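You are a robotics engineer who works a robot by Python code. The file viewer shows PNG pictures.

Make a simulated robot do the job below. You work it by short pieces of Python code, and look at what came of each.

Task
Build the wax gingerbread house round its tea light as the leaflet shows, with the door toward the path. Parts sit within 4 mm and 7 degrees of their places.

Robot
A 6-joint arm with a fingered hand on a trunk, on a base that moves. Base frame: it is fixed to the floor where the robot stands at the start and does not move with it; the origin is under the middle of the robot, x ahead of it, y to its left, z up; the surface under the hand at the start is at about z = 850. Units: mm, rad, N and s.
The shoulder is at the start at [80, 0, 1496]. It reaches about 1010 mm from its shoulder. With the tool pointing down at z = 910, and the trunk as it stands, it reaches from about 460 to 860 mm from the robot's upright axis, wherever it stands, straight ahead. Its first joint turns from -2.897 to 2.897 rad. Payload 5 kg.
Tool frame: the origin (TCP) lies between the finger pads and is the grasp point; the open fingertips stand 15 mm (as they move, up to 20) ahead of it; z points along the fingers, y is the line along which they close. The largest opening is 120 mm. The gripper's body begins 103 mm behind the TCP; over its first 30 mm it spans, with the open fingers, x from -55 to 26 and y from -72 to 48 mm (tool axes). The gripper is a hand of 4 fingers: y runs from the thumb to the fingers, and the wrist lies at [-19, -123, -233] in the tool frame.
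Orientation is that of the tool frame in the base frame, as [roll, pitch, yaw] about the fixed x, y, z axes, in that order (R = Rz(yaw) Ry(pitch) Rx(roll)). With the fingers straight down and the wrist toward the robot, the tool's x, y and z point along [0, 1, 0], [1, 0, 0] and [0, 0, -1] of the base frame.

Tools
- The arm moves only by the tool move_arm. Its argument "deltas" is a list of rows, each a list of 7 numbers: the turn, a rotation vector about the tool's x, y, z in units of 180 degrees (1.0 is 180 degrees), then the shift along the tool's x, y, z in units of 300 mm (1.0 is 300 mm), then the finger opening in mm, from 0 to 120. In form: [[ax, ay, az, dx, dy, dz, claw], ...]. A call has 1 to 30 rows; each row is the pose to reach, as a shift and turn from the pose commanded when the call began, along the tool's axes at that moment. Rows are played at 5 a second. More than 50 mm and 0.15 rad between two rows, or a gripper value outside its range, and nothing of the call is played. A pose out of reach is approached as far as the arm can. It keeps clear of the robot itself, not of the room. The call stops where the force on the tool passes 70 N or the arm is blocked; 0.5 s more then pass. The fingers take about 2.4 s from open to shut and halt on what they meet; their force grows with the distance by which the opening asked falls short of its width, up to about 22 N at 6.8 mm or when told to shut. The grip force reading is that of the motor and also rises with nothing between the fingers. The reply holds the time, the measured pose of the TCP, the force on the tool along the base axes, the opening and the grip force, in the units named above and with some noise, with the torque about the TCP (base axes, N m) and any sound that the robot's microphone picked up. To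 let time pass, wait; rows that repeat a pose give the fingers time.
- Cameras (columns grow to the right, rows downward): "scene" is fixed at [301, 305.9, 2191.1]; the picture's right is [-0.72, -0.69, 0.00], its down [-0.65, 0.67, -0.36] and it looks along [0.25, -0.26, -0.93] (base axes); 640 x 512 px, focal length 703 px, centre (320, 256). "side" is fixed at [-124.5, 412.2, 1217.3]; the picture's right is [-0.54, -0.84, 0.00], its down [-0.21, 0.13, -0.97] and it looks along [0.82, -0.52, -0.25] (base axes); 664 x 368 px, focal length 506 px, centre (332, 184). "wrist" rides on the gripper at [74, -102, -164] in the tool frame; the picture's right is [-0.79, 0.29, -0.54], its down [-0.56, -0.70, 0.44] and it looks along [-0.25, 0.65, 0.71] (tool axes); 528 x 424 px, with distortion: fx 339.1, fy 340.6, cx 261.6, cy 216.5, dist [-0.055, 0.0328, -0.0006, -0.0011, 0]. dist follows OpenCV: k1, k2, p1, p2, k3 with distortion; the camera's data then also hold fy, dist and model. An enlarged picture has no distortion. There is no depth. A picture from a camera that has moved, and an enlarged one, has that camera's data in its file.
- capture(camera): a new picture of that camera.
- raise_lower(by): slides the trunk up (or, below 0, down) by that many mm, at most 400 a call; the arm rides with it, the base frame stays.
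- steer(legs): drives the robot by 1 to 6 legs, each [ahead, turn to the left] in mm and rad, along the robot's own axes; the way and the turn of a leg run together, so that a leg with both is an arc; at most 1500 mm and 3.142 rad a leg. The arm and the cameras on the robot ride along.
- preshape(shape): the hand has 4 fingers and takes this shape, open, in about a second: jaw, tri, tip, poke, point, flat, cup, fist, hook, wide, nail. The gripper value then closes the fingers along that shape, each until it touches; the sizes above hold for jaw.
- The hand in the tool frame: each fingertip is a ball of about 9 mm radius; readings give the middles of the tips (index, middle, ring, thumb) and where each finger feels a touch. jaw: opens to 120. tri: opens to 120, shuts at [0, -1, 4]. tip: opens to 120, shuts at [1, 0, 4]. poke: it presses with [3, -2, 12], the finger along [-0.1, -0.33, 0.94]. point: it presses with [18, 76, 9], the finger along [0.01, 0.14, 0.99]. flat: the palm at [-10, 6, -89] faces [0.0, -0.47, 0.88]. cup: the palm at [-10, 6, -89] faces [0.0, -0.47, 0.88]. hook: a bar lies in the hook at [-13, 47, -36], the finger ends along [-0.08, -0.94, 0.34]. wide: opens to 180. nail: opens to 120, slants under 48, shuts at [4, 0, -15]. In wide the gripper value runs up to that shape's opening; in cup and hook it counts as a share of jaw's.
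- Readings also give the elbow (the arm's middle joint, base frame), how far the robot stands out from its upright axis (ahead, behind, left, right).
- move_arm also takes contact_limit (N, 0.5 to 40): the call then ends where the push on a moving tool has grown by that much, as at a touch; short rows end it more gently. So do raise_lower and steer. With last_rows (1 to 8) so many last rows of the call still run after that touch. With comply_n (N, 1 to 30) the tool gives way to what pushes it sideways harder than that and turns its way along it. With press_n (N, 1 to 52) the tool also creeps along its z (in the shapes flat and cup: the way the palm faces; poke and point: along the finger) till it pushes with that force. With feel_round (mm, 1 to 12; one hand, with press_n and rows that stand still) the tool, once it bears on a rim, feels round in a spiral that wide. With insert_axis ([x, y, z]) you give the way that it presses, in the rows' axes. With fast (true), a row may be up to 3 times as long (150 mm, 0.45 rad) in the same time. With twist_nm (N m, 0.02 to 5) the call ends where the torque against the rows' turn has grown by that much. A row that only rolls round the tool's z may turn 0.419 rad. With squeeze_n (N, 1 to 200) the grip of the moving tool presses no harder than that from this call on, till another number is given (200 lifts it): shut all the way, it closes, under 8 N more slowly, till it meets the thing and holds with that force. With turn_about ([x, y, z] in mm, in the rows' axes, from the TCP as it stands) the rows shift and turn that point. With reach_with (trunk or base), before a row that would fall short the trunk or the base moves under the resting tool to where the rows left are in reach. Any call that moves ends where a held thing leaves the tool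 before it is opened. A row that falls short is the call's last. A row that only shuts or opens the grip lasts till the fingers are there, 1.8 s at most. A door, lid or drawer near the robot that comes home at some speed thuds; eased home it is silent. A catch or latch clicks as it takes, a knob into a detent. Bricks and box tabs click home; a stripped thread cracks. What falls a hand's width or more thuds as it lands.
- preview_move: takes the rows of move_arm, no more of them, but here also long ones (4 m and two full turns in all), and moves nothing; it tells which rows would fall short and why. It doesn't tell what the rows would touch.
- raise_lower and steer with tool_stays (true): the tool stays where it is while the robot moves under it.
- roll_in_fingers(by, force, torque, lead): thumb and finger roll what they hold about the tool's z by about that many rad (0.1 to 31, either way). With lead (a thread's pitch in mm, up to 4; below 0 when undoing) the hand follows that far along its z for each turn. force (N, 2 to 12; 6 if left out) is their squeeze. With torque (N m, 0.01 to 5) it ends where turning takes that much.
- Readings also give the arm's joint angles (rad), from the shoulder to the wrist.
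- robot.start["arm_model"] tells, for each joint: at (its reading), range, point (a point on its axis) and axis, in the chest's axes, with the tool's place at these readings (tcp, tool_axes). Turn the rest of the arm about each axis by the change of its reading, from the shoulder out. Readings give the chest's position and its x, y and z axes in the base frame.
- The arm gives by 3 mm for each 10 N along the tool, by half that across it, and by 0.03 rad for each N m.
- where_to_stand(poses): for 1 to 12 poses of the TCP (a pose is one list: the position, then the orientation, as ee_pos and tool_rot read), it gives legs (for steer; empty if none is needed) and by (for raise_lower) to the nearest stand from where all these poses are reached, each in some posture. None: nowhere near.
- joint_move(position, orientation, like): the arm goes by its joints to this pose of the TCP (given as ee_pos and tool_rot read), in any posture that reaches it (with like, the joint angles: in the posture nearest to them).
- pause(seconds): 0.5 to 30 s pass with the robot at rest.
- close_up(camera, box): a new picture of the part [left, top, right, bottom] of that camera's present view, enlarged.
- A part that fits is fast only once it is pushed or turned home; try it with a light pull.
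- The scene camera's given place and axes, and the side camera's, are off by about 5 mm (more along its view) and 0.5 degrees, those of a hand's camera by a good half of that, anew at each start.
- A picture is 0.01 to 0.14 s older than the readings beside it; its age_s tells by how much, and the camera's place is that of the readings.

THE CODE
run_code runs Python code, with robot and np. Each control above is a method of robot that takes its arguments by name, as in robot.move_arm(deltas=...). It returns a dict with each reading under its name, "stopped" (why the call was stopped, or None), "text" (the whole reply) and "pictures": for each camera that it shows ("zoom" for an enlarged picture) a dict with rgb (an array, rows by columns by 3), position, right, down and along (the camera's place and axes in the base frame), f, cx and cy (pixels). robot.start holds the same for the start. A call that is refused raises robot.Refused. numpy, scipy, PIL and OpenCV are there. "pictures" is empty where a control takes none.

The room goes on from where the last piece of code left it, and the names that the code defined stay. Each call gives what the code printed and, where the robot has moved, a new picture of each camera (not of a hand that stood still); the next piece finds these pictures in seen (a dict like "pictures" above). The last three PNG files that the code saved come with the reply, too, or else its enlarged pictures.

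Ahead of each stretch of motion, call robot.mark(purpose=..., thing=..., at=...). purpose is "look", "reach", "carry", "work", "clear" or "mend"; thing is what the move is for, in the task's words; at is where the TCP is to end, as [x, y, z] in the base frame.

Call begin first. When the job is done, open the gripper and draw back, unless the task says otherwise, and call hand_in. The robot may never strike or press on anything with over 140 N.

Request:
begin()

```text
The code runs in /workdir/runs/start0.
time_s: 0.0
ee_pos: [444.7, -397.2, 1105.0]
tool_rot: [3.141, 0.001, 1.573]
force: [0.1, 0.4, -0.2]
wrist_torque: [0.01, 0.03, -0.02]
opening: 119.5
grasp_force: 0.0
shape: jaw
fingertips: [[7.6, 68.1, 4.1], [-14.1, 69.1, 4.6], [-36.3, 68.7, 0.7], [0.2, -69.0, 1.4]]
joint angles: [1.045, 0.422, 0.0, 1.878, 0.579, -1.883, -0.745]
elbow: [179.7, -173.2, 1142.3]
trunk travel left (down, up): [-775.0, 65.0]
robot x, y, heading: [0.9, -1.3, -0.001]
stands out: [536.0, 296.0, 338.0, 472.0]
chest position: [-0.9, -0.1, 1495.8]
chest axes: [[1.0, 0.0, -0.0001], [0.0, 1.0, 0.0001], [0.0001, -0.0001, 1.0]]
at 0 s; pictures: scene, wrist, side
```

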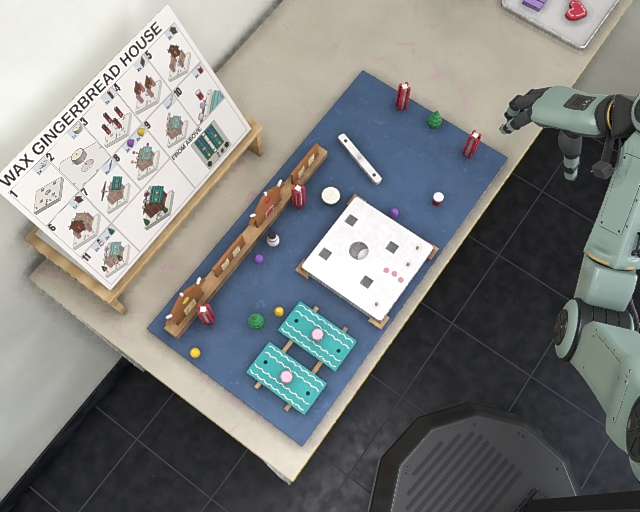

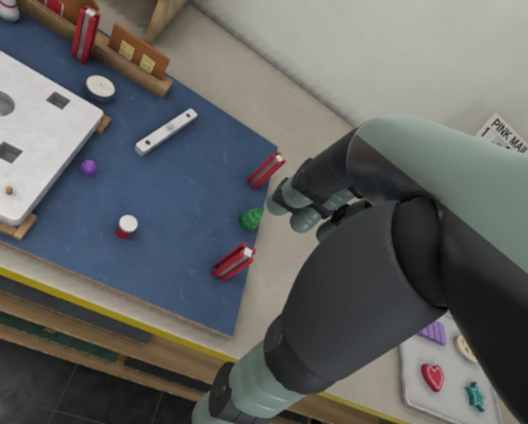

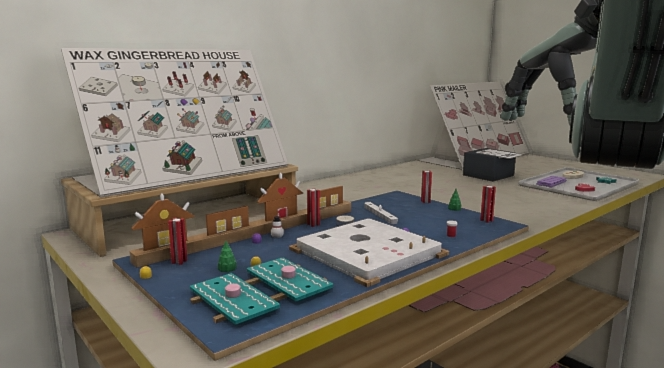

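```python
from PIL import Image
import cv2
print(robot.start.keys())
print(robot.start['arm_model'])
def cu(cam, box, name=None):
    r = robot.close_up(camera=cam, box=box)
    p = r['pictures']['zoom']
    if name: Image.fromarray(p['rgb']).save(name)
    return p
p=cu('side',[55,40,295,200],'a.png'); print(p['rgb'].shape, {k:v for k,v in p.items() if k!='rgb'})
p=cu('scene',[0,0,260,300],'b.png'); print(p['rgb'].shape)
```

```text
dict_keys(['stopped', 'text', 'time_s', 'ee_pos', 'tool_rot', 'force', 'wrist_torque', 'opening', 'grasp_force', 'shape', 'fingertips', 'joint angles', 'elbow', 'trunk travel left (down, up)', 'robot x, y, heading', 'stands out', 'chest position', 'chest axes', 'pictures', 'arm_model'])
{'at': [1.0458, 0.42167, 0.0, 1.87797, 0.57875, -1.88286, -0.74543], 'range': [[-2.86234, 2.86234], [-1.15192, 2.16421], [0.0, 0.0], [0.03491, 2.56563], [-2.86234, 2.86234], [-2.00713, 2.00713], [-3.00197, 3.00197]], 'point': [[79.9, 0.2, 105.1], [79.9, 0.2, 0.1], [105.0, -43.1, -111.4], [181.2, -174.6, -355.5], [234.7, -267.1, -311.9], [321.1, -416.3, -158.0], [363.3, -416.3, -213.9]], 'axis': [[0.0001, -0.0001, -1.0], [-0.8653, -0.5012, 0.0], [0.0, 0.0, 0.0], [-0.8653, -0.5012, 0.0], [0.3738, -0.6454, 0.6661], [-0.5417, -0.7349, -0.408], [0.6017, -0.0002, -0.7987]], 'slides': [False, False, False, False, False, False, False], 'tcp': [444.0, -396.9, -391.0], 'tool_axes': [[0.0, 1.0, -0.0002], [1.0, 0.0, -0.0002], [-0.0002, -0.0002, -1.0]]}
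(368, 664, 3) {'position': array([-124.5,  412.2, 1217.3]), 'right': array([-0.5389, -0.8423,  0.    ]), 'down': array([-0.2073,  0.1326, -0.9692]), 'along': array([ 0.8164, -0.5224, -0.2461]), 'f': 1162.7, 'cx': 693.1, 'cy': 331.2, 'age_s': 0.038}
(512, 640, 3)
at 0 s; pictures: a.png, b.png
```

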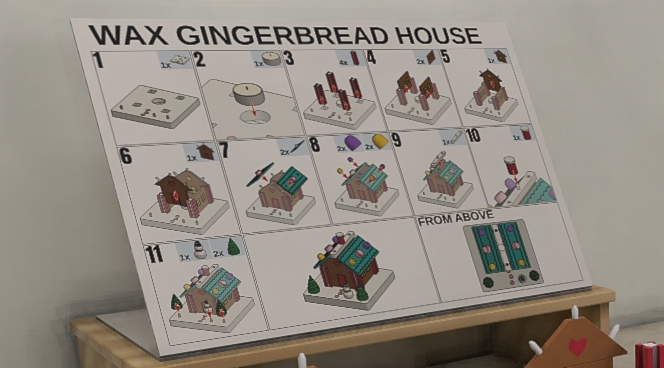

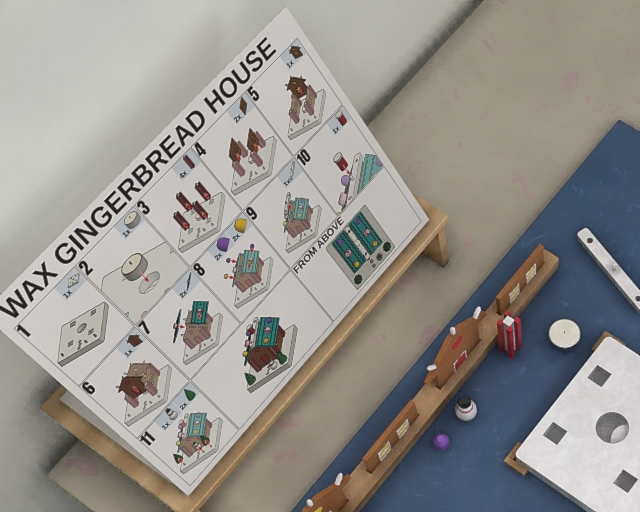

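```python
def tile(cam, boxes, name, cols=2):
    ims=[cu(cam,b)['rgb'] for b in boxes]
    while len(ims)%cols: ims.append(np.zeros_like(ims[0]))
    rows=[np.hstack(ims[i:i+cols]) for i in range(0,len(ims),cols)]
    Image.fromarray(np.vstack(rows)).save(name)
def bx(cx,cy,w,cam='side'):
    h = w*(368/664 if cam=='side' else (512/640 if cam=='scene' else 424/528))
    return [cx-w/2,cy-h/2,cx+w/2,cy+h/2]
tile('side',[bx(120,80,90),bx(185,80,90),bx(240,80,80),bx(125,120,90)],'a.png')
tile('side',[bx(190,118,90),bx(245,113,80),bx(125,162,90),bx(185,155,80)],'b.png')
tile('side',[bx(245,150,70)],'c.png',1)
```

```text
at 0 s; pictures: a.png, b.png, c.png
```

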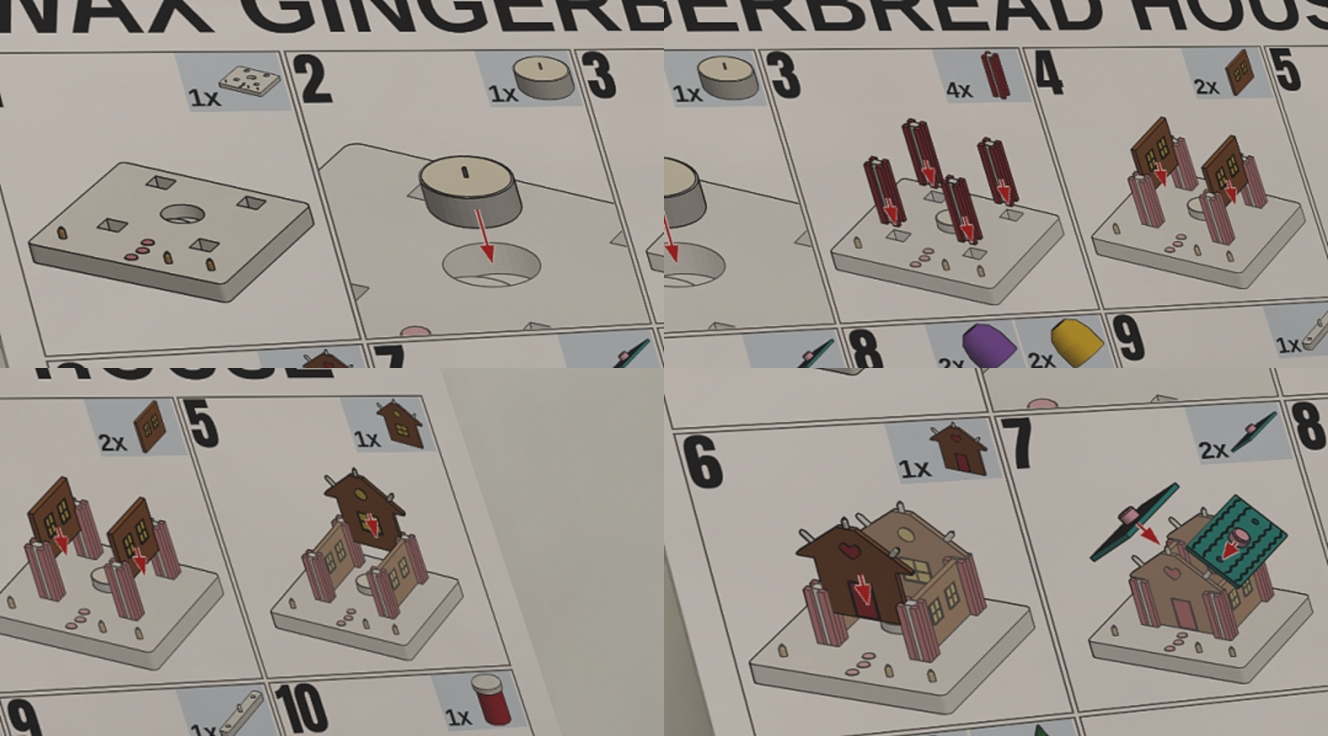

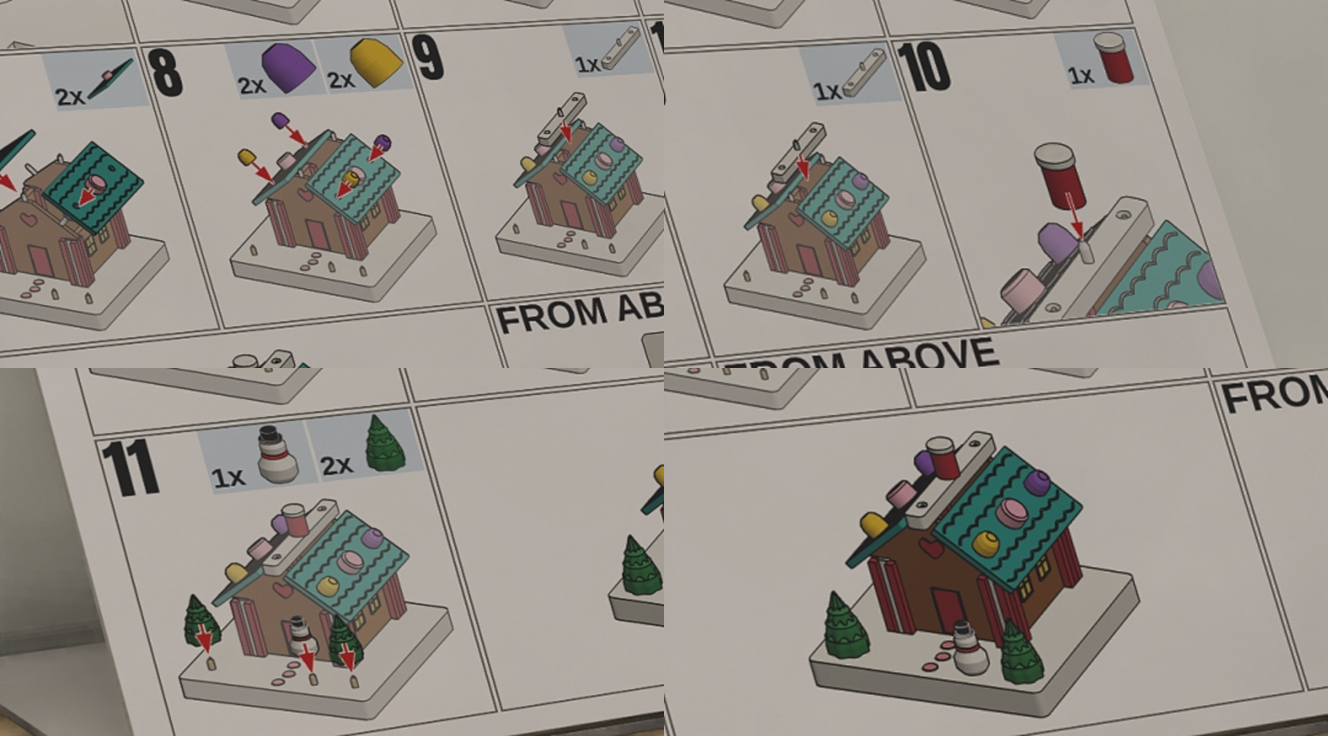

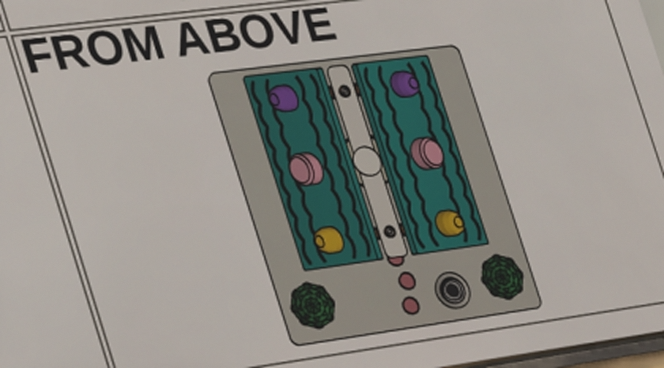

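```python
tile('scene',[bx(365,260,160,'scene'),bx(300,350,160,'scene')],'a.png')
tile('scene',[bx(215,300,140,'scene'),bx(295,205,140,'scene')],'b.png')
tile('scene',[bx(365,175,120,'scene'),bx(440,145,140,'scene')],'c.png')
```

```text
at 0 s; pictures: a.png, b.png, c.png
```

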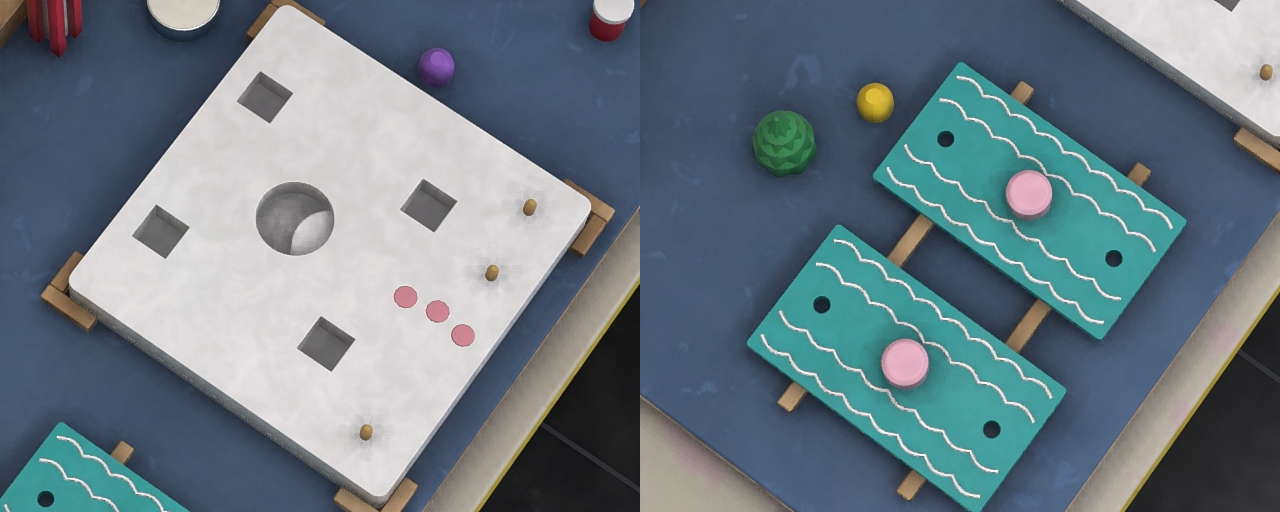

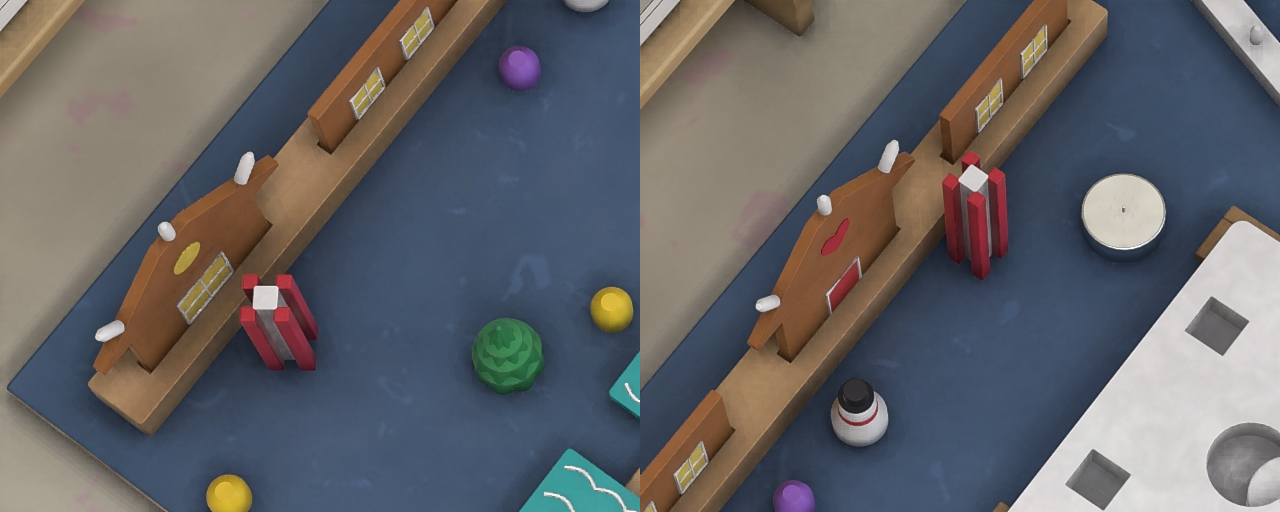

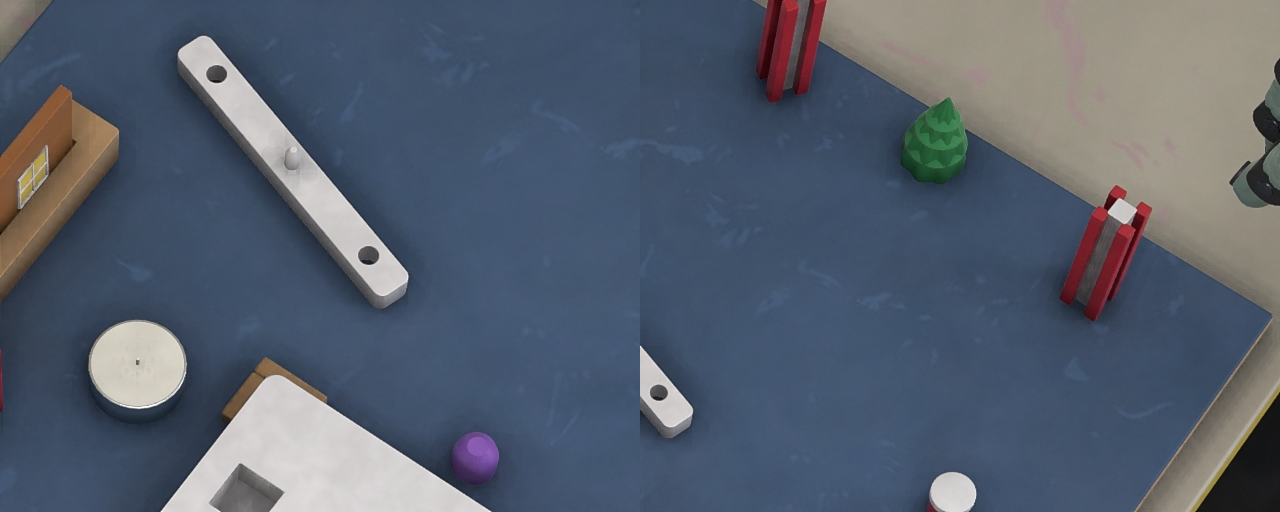

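```python
tile('side',[bx(175,235,120),bx(270,215,120),bx(345,215,110),bx(455,205,120)],'a.png')
tile('side',[bx(370,248,170),bx(260,283,160)],'b.png',1)
tile('side',[bx(168,78,60),bx(205,78,60),bx(240,78,60),bx(113,122,60)],'c.png')
```

```text
at 0 s; pictures: a.png, b.png, c.png
```

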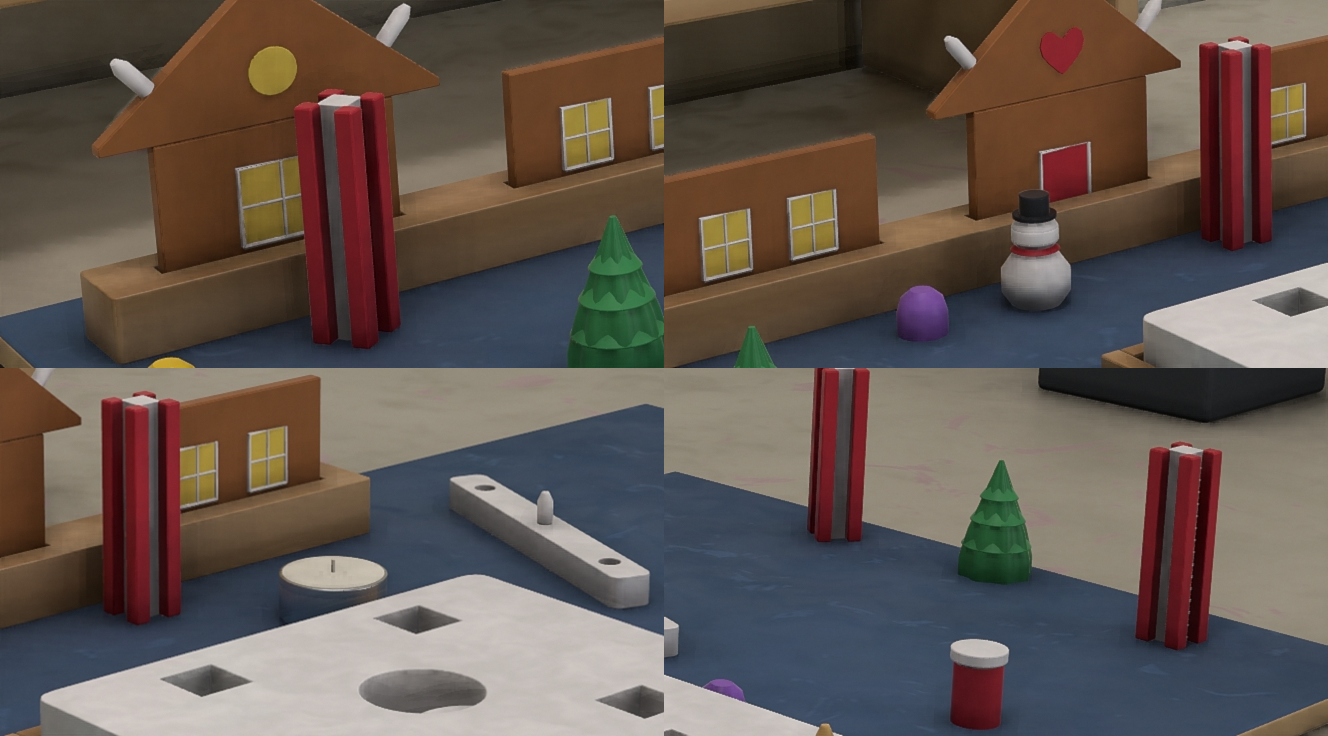

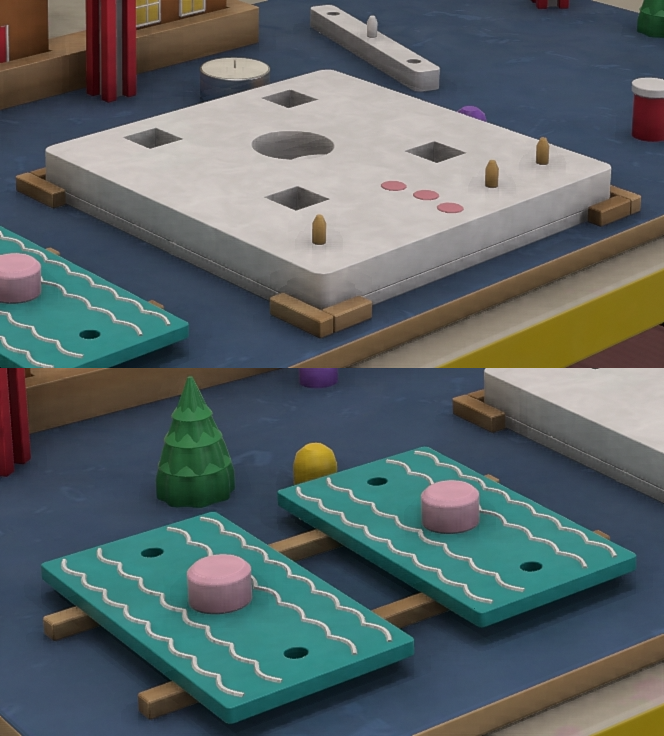

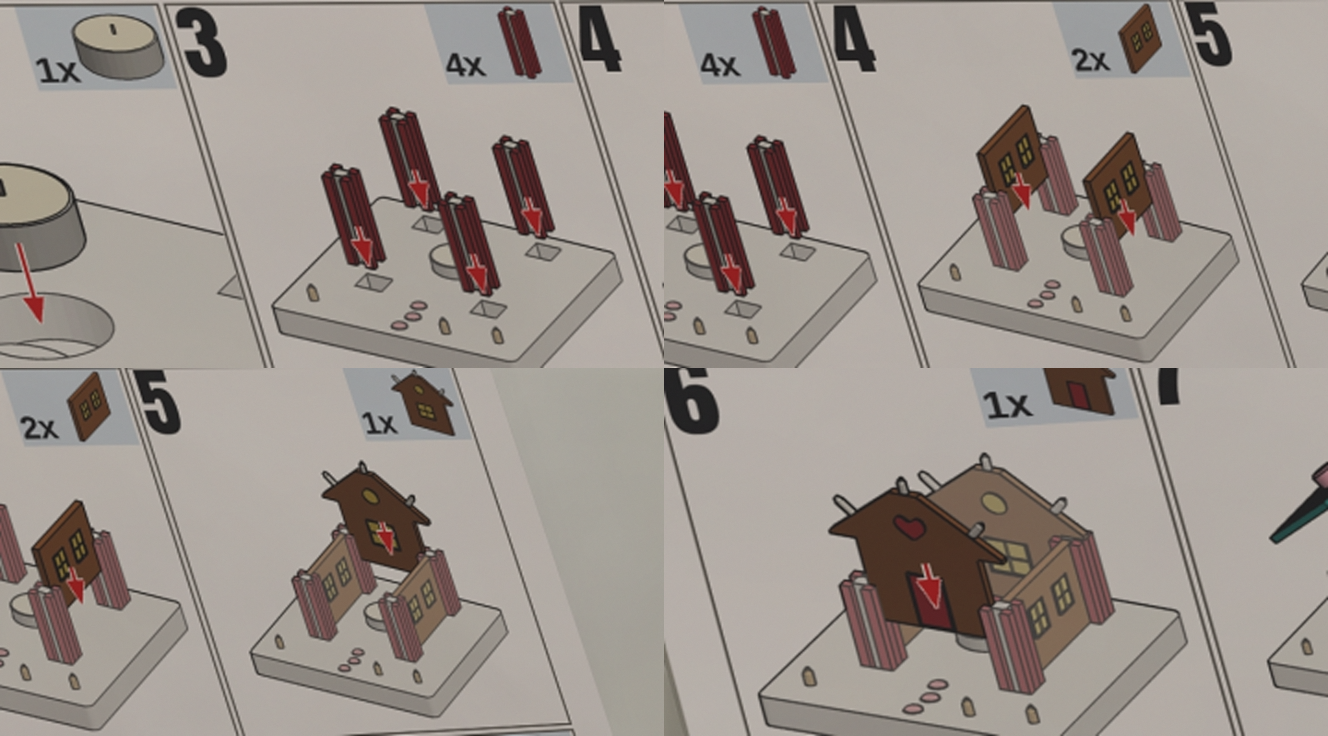

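```python
import time, pickle, os
from scipy.spatial.transform import Rotation as Rot
from scipy.optimize import least_squares
np.set_printoptions(precision=2, suppress=True, linewidth=160)
S0=robot.start['pictures']
for k,p in S0.items(): print(k,{a:(np.round(b,4).tolist() if not isinstance(b,str) else b) for a,b in p.items() if a!='rgb'})
t=time.time()
p=cu('scene',bx(365,260,640/6,'scene')); print(time.time()-t,{a:b for a,b in p.items() if a!='rgb'})
p=cu('scene',[300,200,400,280]); print({a:b for a,b in p.items() if a!='rgb'})
p=cu('wrist',[0,0,264,212]); print({a:b for a,b in p.items() if a!='rgb'}, p['rgb'].shape)
Image.fromarray(p['rgb']).save('a.png')
```

```text
scene {'position': [301.0, 305.9, 2191.1], 'right': [-0.7195, -0.6945, 0.0], 'down': [-0.649, 0.6723, -0.3561], 'along': [0.2473, -0.2562, -0.9345], 'f': 703.4, 'cx': 320.0, 'cy': 256.0, 'age_s': 0.03}
wrist {'position': [342.1, -323.2, 1267.6], 'right': [0.2878, -0.7894, 0.5421], 'down': [-0.7012, -0.5593, -0.4423], 'along': [0.6524, -0.2528, -0.7146], 'f': 339.1, 'cx': 261.6, 'cy': 216.5, 'fy': 340.6, 'dist': [-0.055, 0.0328, -0.0006, -0.0011, 0.0], 'model': 'radial', 'age_s': 0.053}
side {'position': [-124.5, 412.2, 1217.3], 'right': [-0.5389, -0.8423, 0.0], 'down': [-0.2073, 0.1326, -0.9692], 'along': [0.8164, -0.5224, -0.2461], 'f': 505.5, 'cx': 332.0, 'cy': 184.0, 'age_s': 0.038}
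1.211350917816162 {'position': array([ 301. ,  305.9, 2191.1]), 'right': array([-0.72, -0.69,  0.  ]), 'down': array([-0.65,  0.67, -0.36]), 'along': array([ 0.25, -0.26, -0.93]), 'f': 4216.8, 'cx': 50.2, 'cy': 232.0, 'age_s': 0.03}
{'position': array([ 301. ,  305.9, 2191.1]), 'right': array([-0.72, -0.69,  0.  ]), 'down': array([-0.65,  0.67, -0.36]), 'along': array([ 0.25, -0.26, -0.93]), 'f': 4501.5, 'cx': 128.0, 'cy': 358.4, 'age_s': 0.03}
{'position': array([ 342.1, -323.2, 1267.6]), 'right': array([ 0.29, -0.79,  0.54]), 'down': array([-0.7 , -0.56, -0.44]), 'along': array([ 0.65, -0.25, -0.71]), 'f': 664.7, 'cx': 522.8, 'cy': 432.0, 'age_s': 0.053} (425, 528, 3)
at 0 s; pictures: a.png
```

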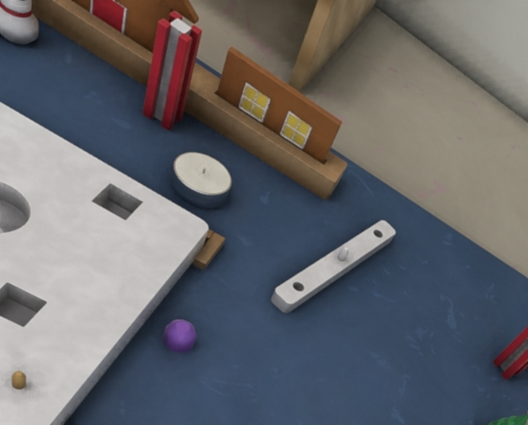

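```python
SZ={'scene':(640,512),'side':(664,368),'wrist':(528,424)}
def mosaic(cam, box, Z=6):
    W,H=SZ[cam]; tw,th=W/Z,H/Z
    l,t,r,b=box
    nx=max(1,int(np.ceil((r-l-3)/(tw-3)))); ny=max(1,int(np.ceil((b-t-3)/(th-3))))
    xs=np.linspace(l,r-tw,nx) if nx>1 else [(l+r-tw)/2]; ys=np.linspace(t,b-th,ny) if ny>1 else [(t+b-th)/2]
    tiles=[]
    for y in ys:
        for x in xs:
            x=min(max(x,0),W-tw); y=min(max(y,0),H-th)
            tiles.append(cu(cam,[float(x),float(y),float(x+tw),float(y+th)]))
    F=S0[cam]['f']*Z
    u0=min(-p['cx']/p['f']*F for p in tiles); v0=min(-p['cy']/p['f']*F for p in tiles)
    u1=max((p['rgb'].shape[1]-p['cx'])/p['f']*F for p in tiles); v1=max((p['rgb'].shape[0]-p['cy'])/p['f']*F for p in tiles)
    cx,cy=-np.floor(u0),-np.floor(v0); w,h=int(np.ceil(u1)+cx),int(np.ceil(v1)+cy)
    acc=np.zeros((h,w,3),np.float32); wt=np.zeros((h,w),np.float32)
    for p in tiles:
        s=F/p['f']
        M=np.array([[s,0,(0.5-p['cx'])*s+cx-0.5],[0,s,(0.5-p['cy'])*s+cy-0.5]])
        m=cv2.warpAffine(np.ones(p['rgb'].shape[:2],np.float32),M,(w,h))
        im=cv2.warpAffine(p['rgb'].astype(np.float32),M,(w,h),flags=cv2.INTER_CUBIC,borderMode=cv2.BORDER_REPLICATE)
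        acc+=im*m[...,None]; wt+=m
    out={k:tiles[0][k] for k in ('position','right','down','along')}
    out.update(rgb=np.clip(acc/np.maximum(wt,1e-6)[...,None],0,255).astype(np.uint8),f=F,cx=cx,cy=cy,cam=cam)
    return out
t=time.time()
M0={}
M0['scene']=mosaic('scene',[135,60,520,455])
M0['side']=mosaic('side',[105,160,535,365])
M0['wrist']=mosaic('wrist',[0,0,350,345],4)
print(time.time()-t,[(m['rgb'].shape,m['cx'],m['cy'],m['f']) for m in M0.values()])
pickle.dump(M0,open('M0.pkl','wb'))
Image.fromarray(M0['wrist']['rgb']).save('a.png')
Image.fromarray(M0['side']['rgb']).save('b.png')
Image.fromarray(M0['scene']['rgb']).save('c.png')
```

```text
70.90646266937256 [((2372, 2312, 3), np.float64(1111.0), np.float64(1177.0), 4220.4), ((1232, 2580, 3), np.float64(1362.0), np.float64(145.0), 3033.0), ((1408, 1431, 3), np.float64(1068.0), np.float64(881.0), 1356.4)]
at 0 s; pictures: a.png
```

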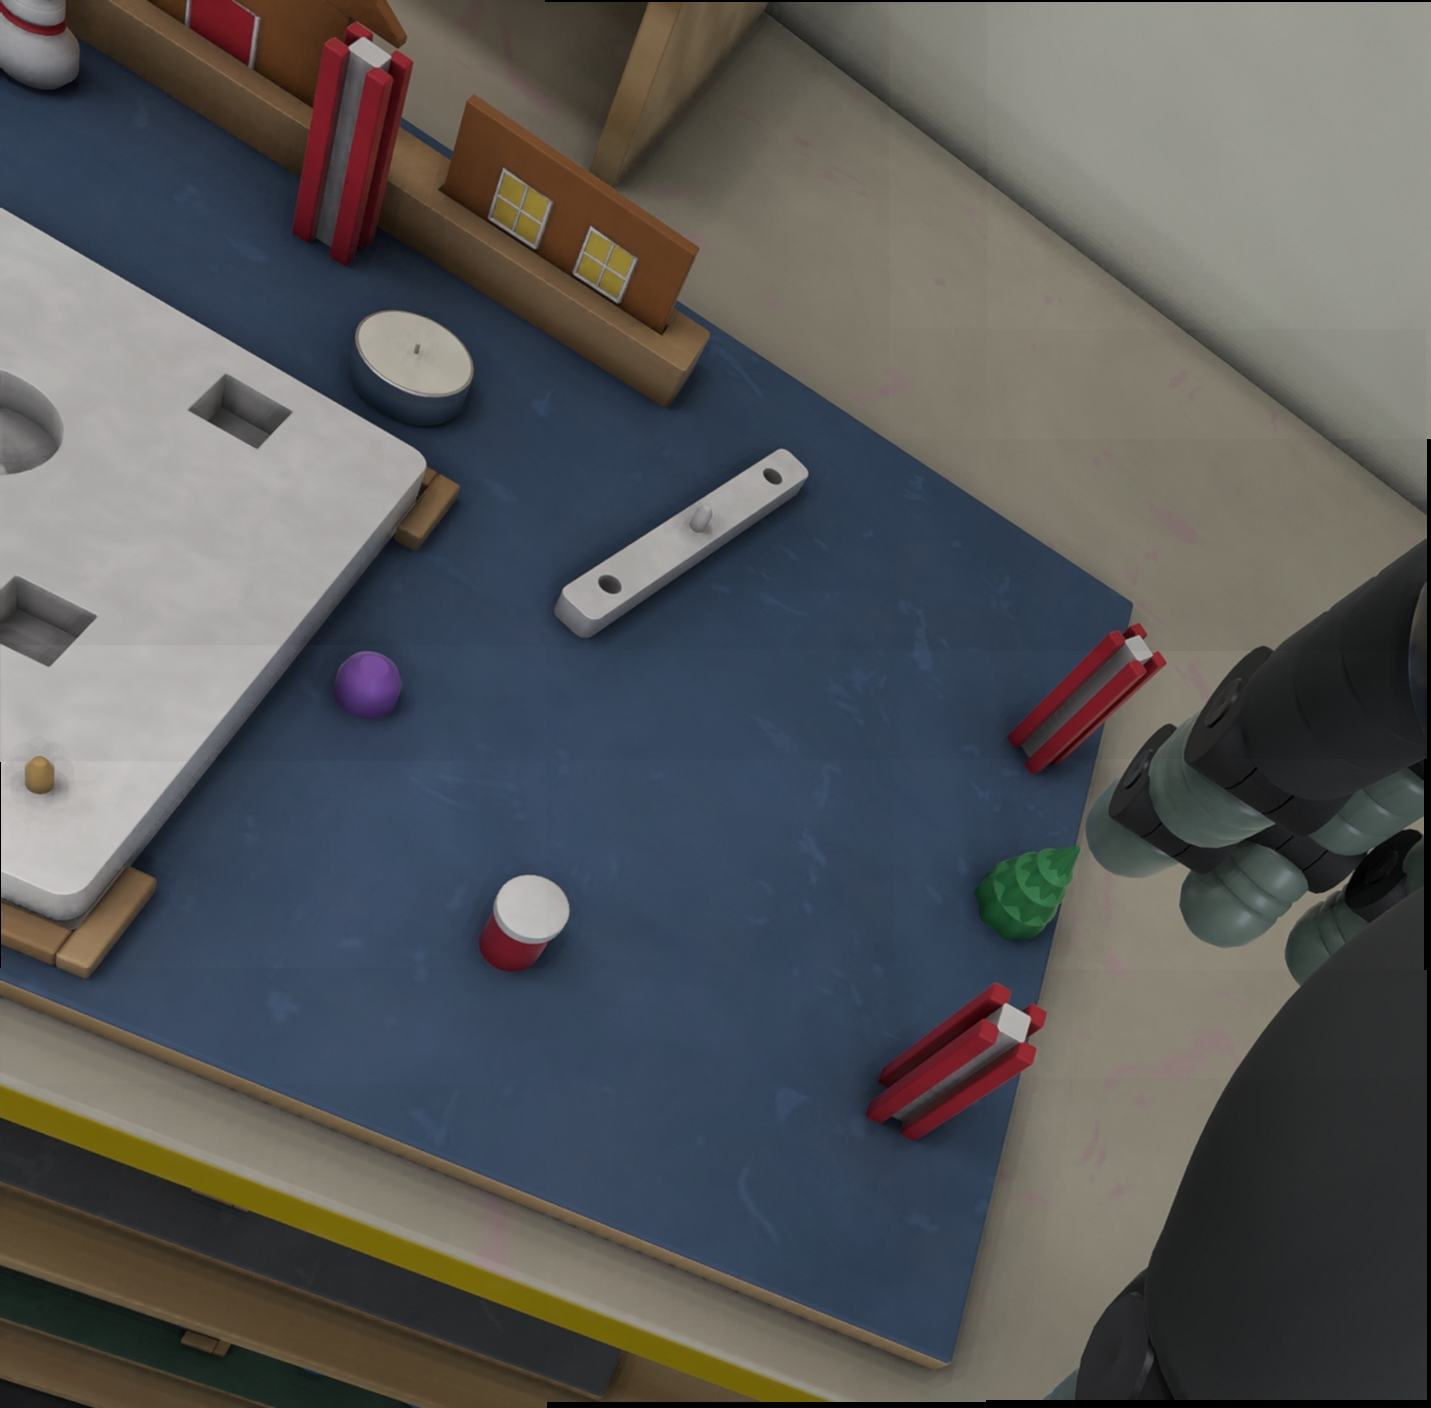

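```python
from PIL import ImageDraw, ImageFont
try: FONT=ImageFont.load_default(size=12)
except: FONT=ImageFont.load_default()
def crop(m, box, s=1, step=50, pts=None, lines=None, gain=1.0, labels=None):
    l,t,r,b=[int(v) for v in box]
    im=Image.fromarray(np.clip(m['rgb']*float(gain),0,255).astype(np.uint8)).crop((l,t,r,b)).resize((int((r-l)*s),int((b-t)*s)),Image.BICUBIC)
    d=ImageDraw.Draw(im)
    if step:
        for x in range((l//step+1)*step,r,step):
            d.line([( (x-l)*s,0),((x-l)*s,8)],fill=(255,255,0)); d.text(((x-l)*s+2,8),str(x),fill=(255,255,0),font=FONT)
            for y in range((t//step+1)*step,b,step):
                d.line([((x-l)*s-2,(y-t)*s),((x-l)*s+2,(y-t)*s)],fill=(255,200,0)); d.line([((x-l)*s,(y-t)*s-2),((x-l)*s,(y-t)*s+2)],fill=(255,200,0))
        for y in range((t//step+1)*step,b,step):
            d.line([(0,(y-t)*s),(8,(y-t)*s)],fill=(255,255,0)); d.text((10,(y-t)*s-6),str(y),fill=(255,255,0),font=FONT)
    if lines is not None:
        for L in lines:
            d.line([((u-l)*s-0.5,(v-t)*s-0.5) for u,v in L],fill=(0,255,0),width=1)
    if pts is not None:
        for i,(u,v) in enumerate(pts):
            x,y=(u-l)*s-0.5,(v-t)*s-0.5
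            d.line([(x-5,y),(x+5,y)],fill=(0,255,255)); d.line([(x,y-5),(x,y+5)],fill=(0,255,255))
            if labels: d.text((x+5,y+3),str(labels[i]),fill=(0,255,255),font=FONT)
    return im
def sheet(ims,name,cols=2):
    w=max(i.width for i in ims); h=max(i.height for i in ims); n=len(ims); rows=(n+cols-1)//cols
    S=Image.new('RGB',(w*min(cols,n),h*rows))
    for k,i in enumerate(ims): S.paste(i,((k%cols)*w,(k//cols)*h))
    S.save(name)
crop(M0['scene'],[950,780,1850,1630],1,100).save('a.png')
crop(M0['side'],[1050,300,2150,800],1,100).save('b.png')
```

```text
at 0 s; pictures: a.png, b.png
```

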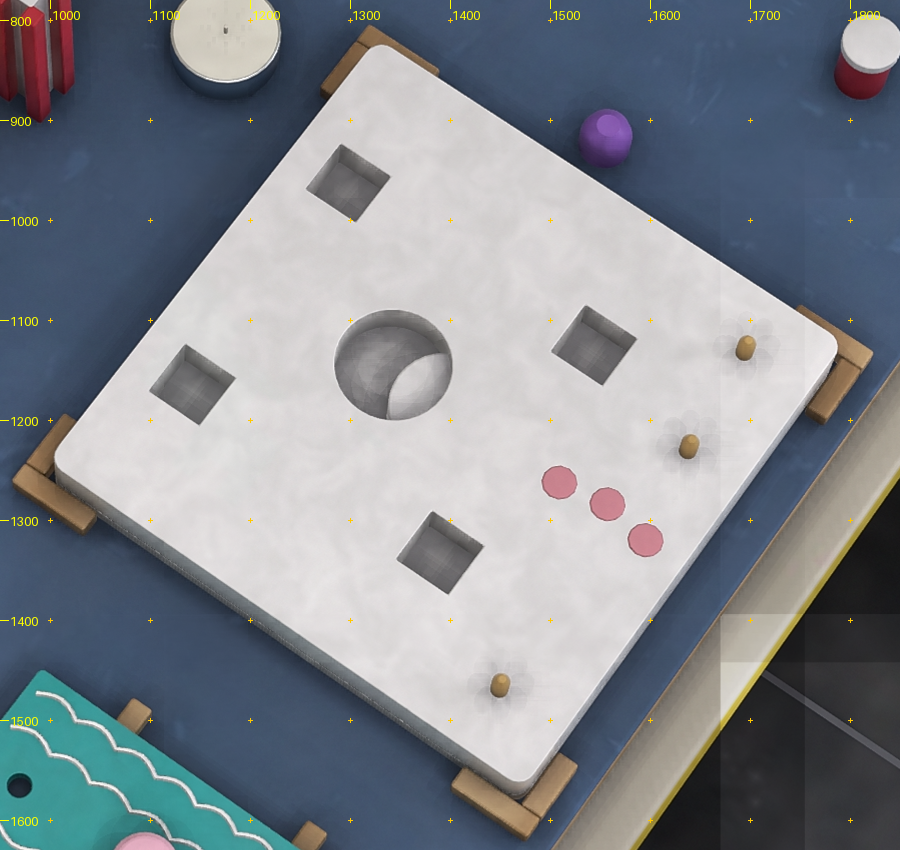

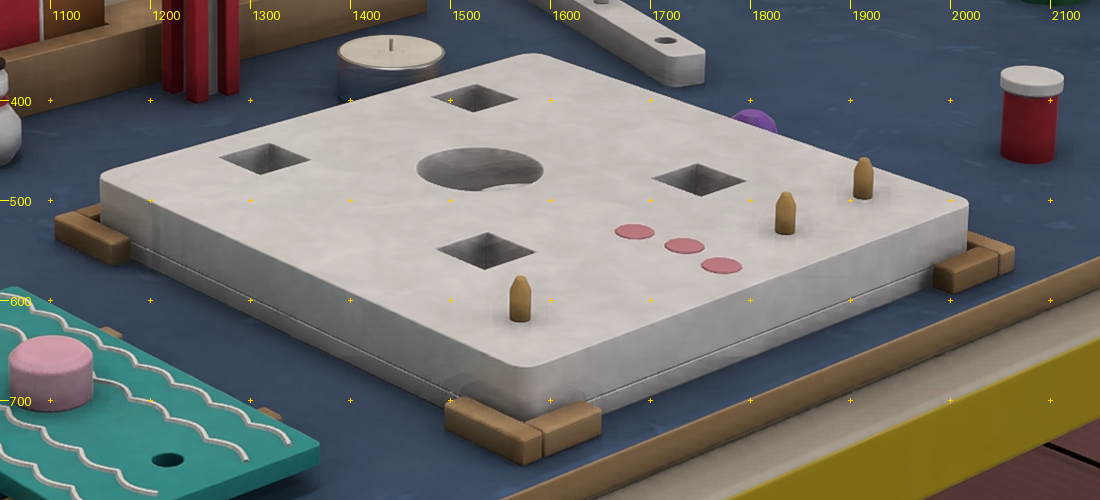

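```python
crop(M0['scene'],[700,0,2312,950],1,100).save('a.png')
crop(M0['side'],[900,0,2580,520],1,100,gain=1.2).save('b.png')
```

```text
at 0 s; pictures: a.png, b.png
```

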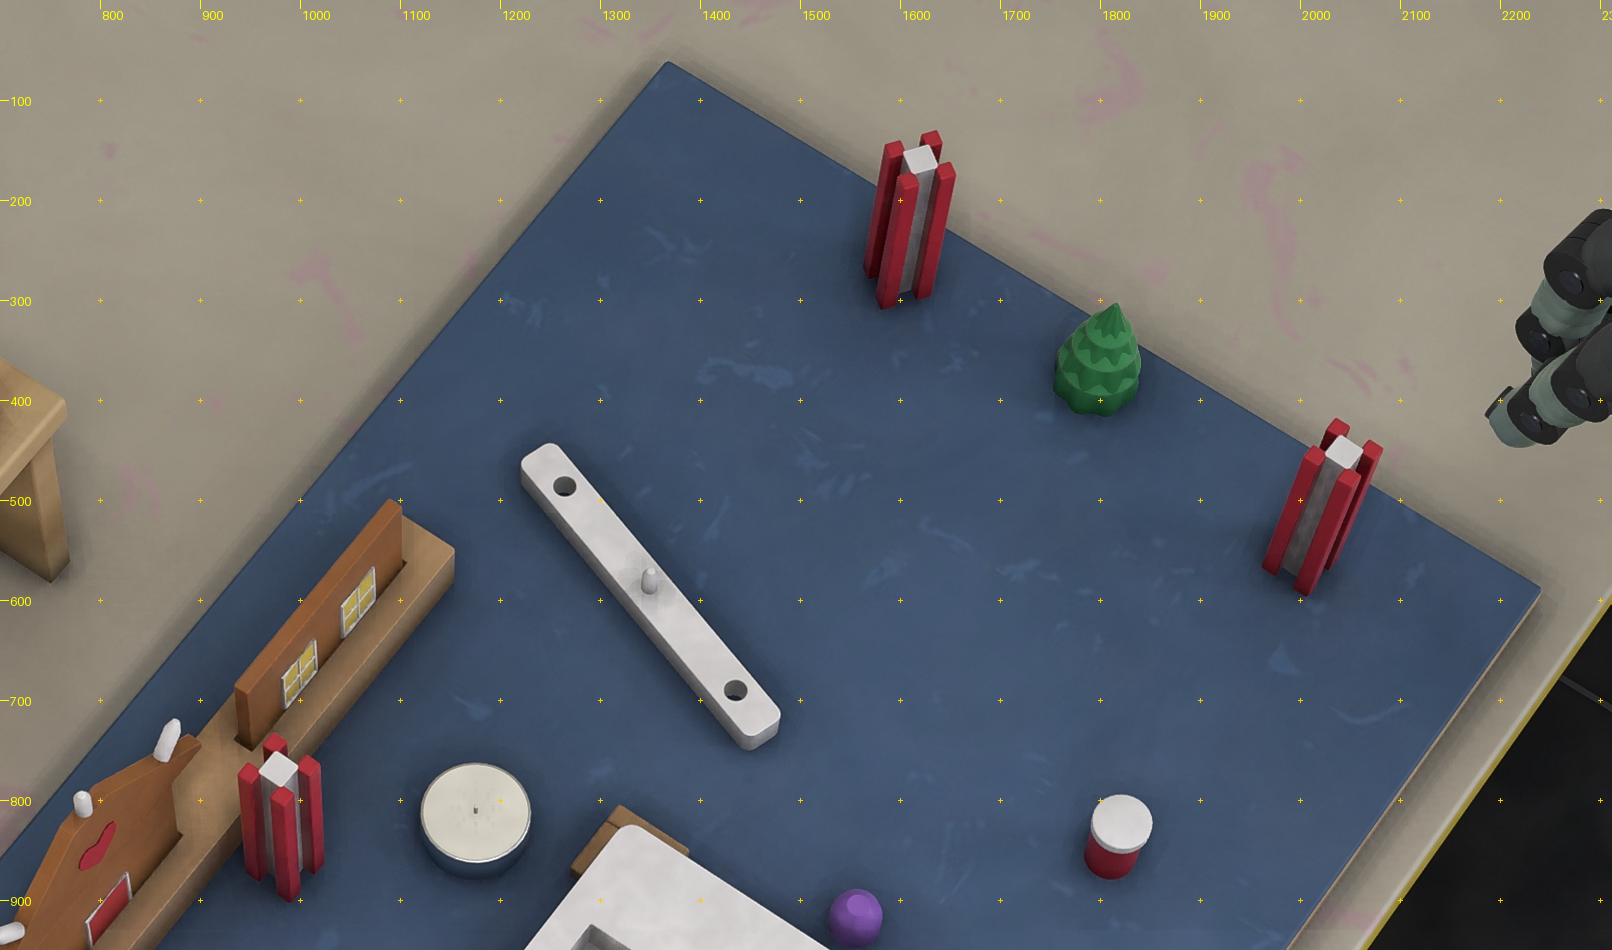

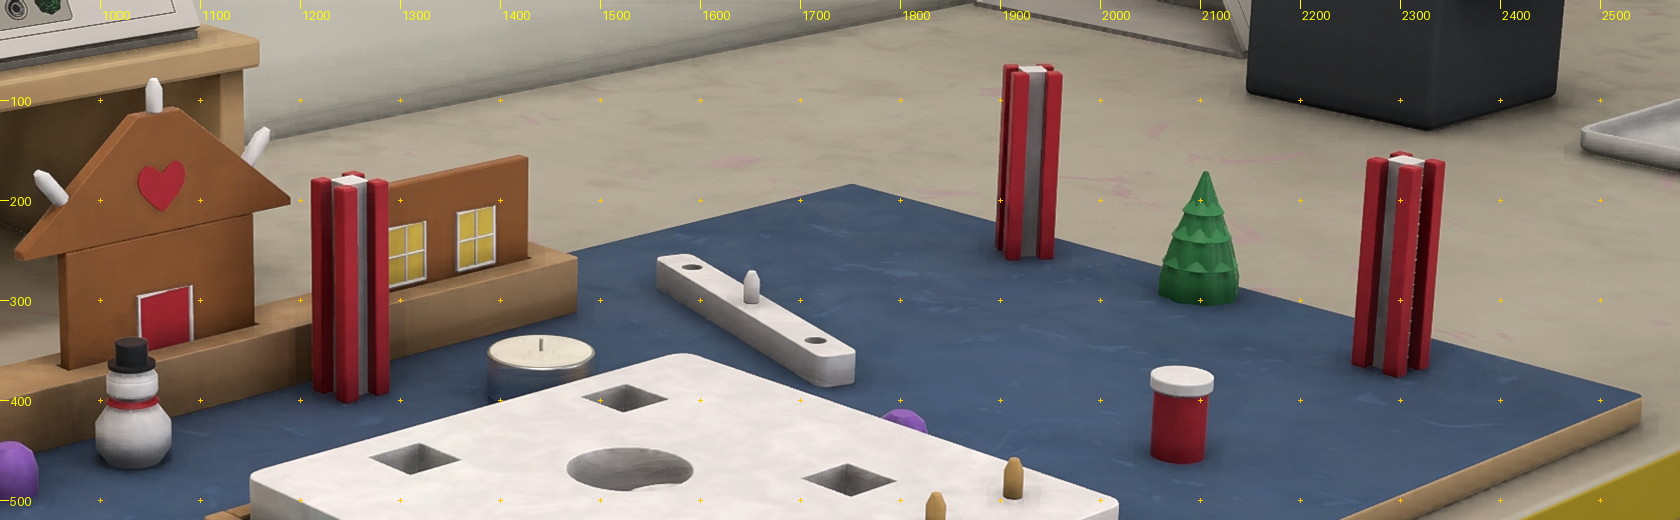

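```python
crop(M0['scene'],[50,720,1400,2320],1,100).save('a.png')
crop(M0['side'],[0,20,1450,1232],1,100,gain=1.2).save('b.png')
```

```text
at 0 s; pictures: a.png, b.png
```

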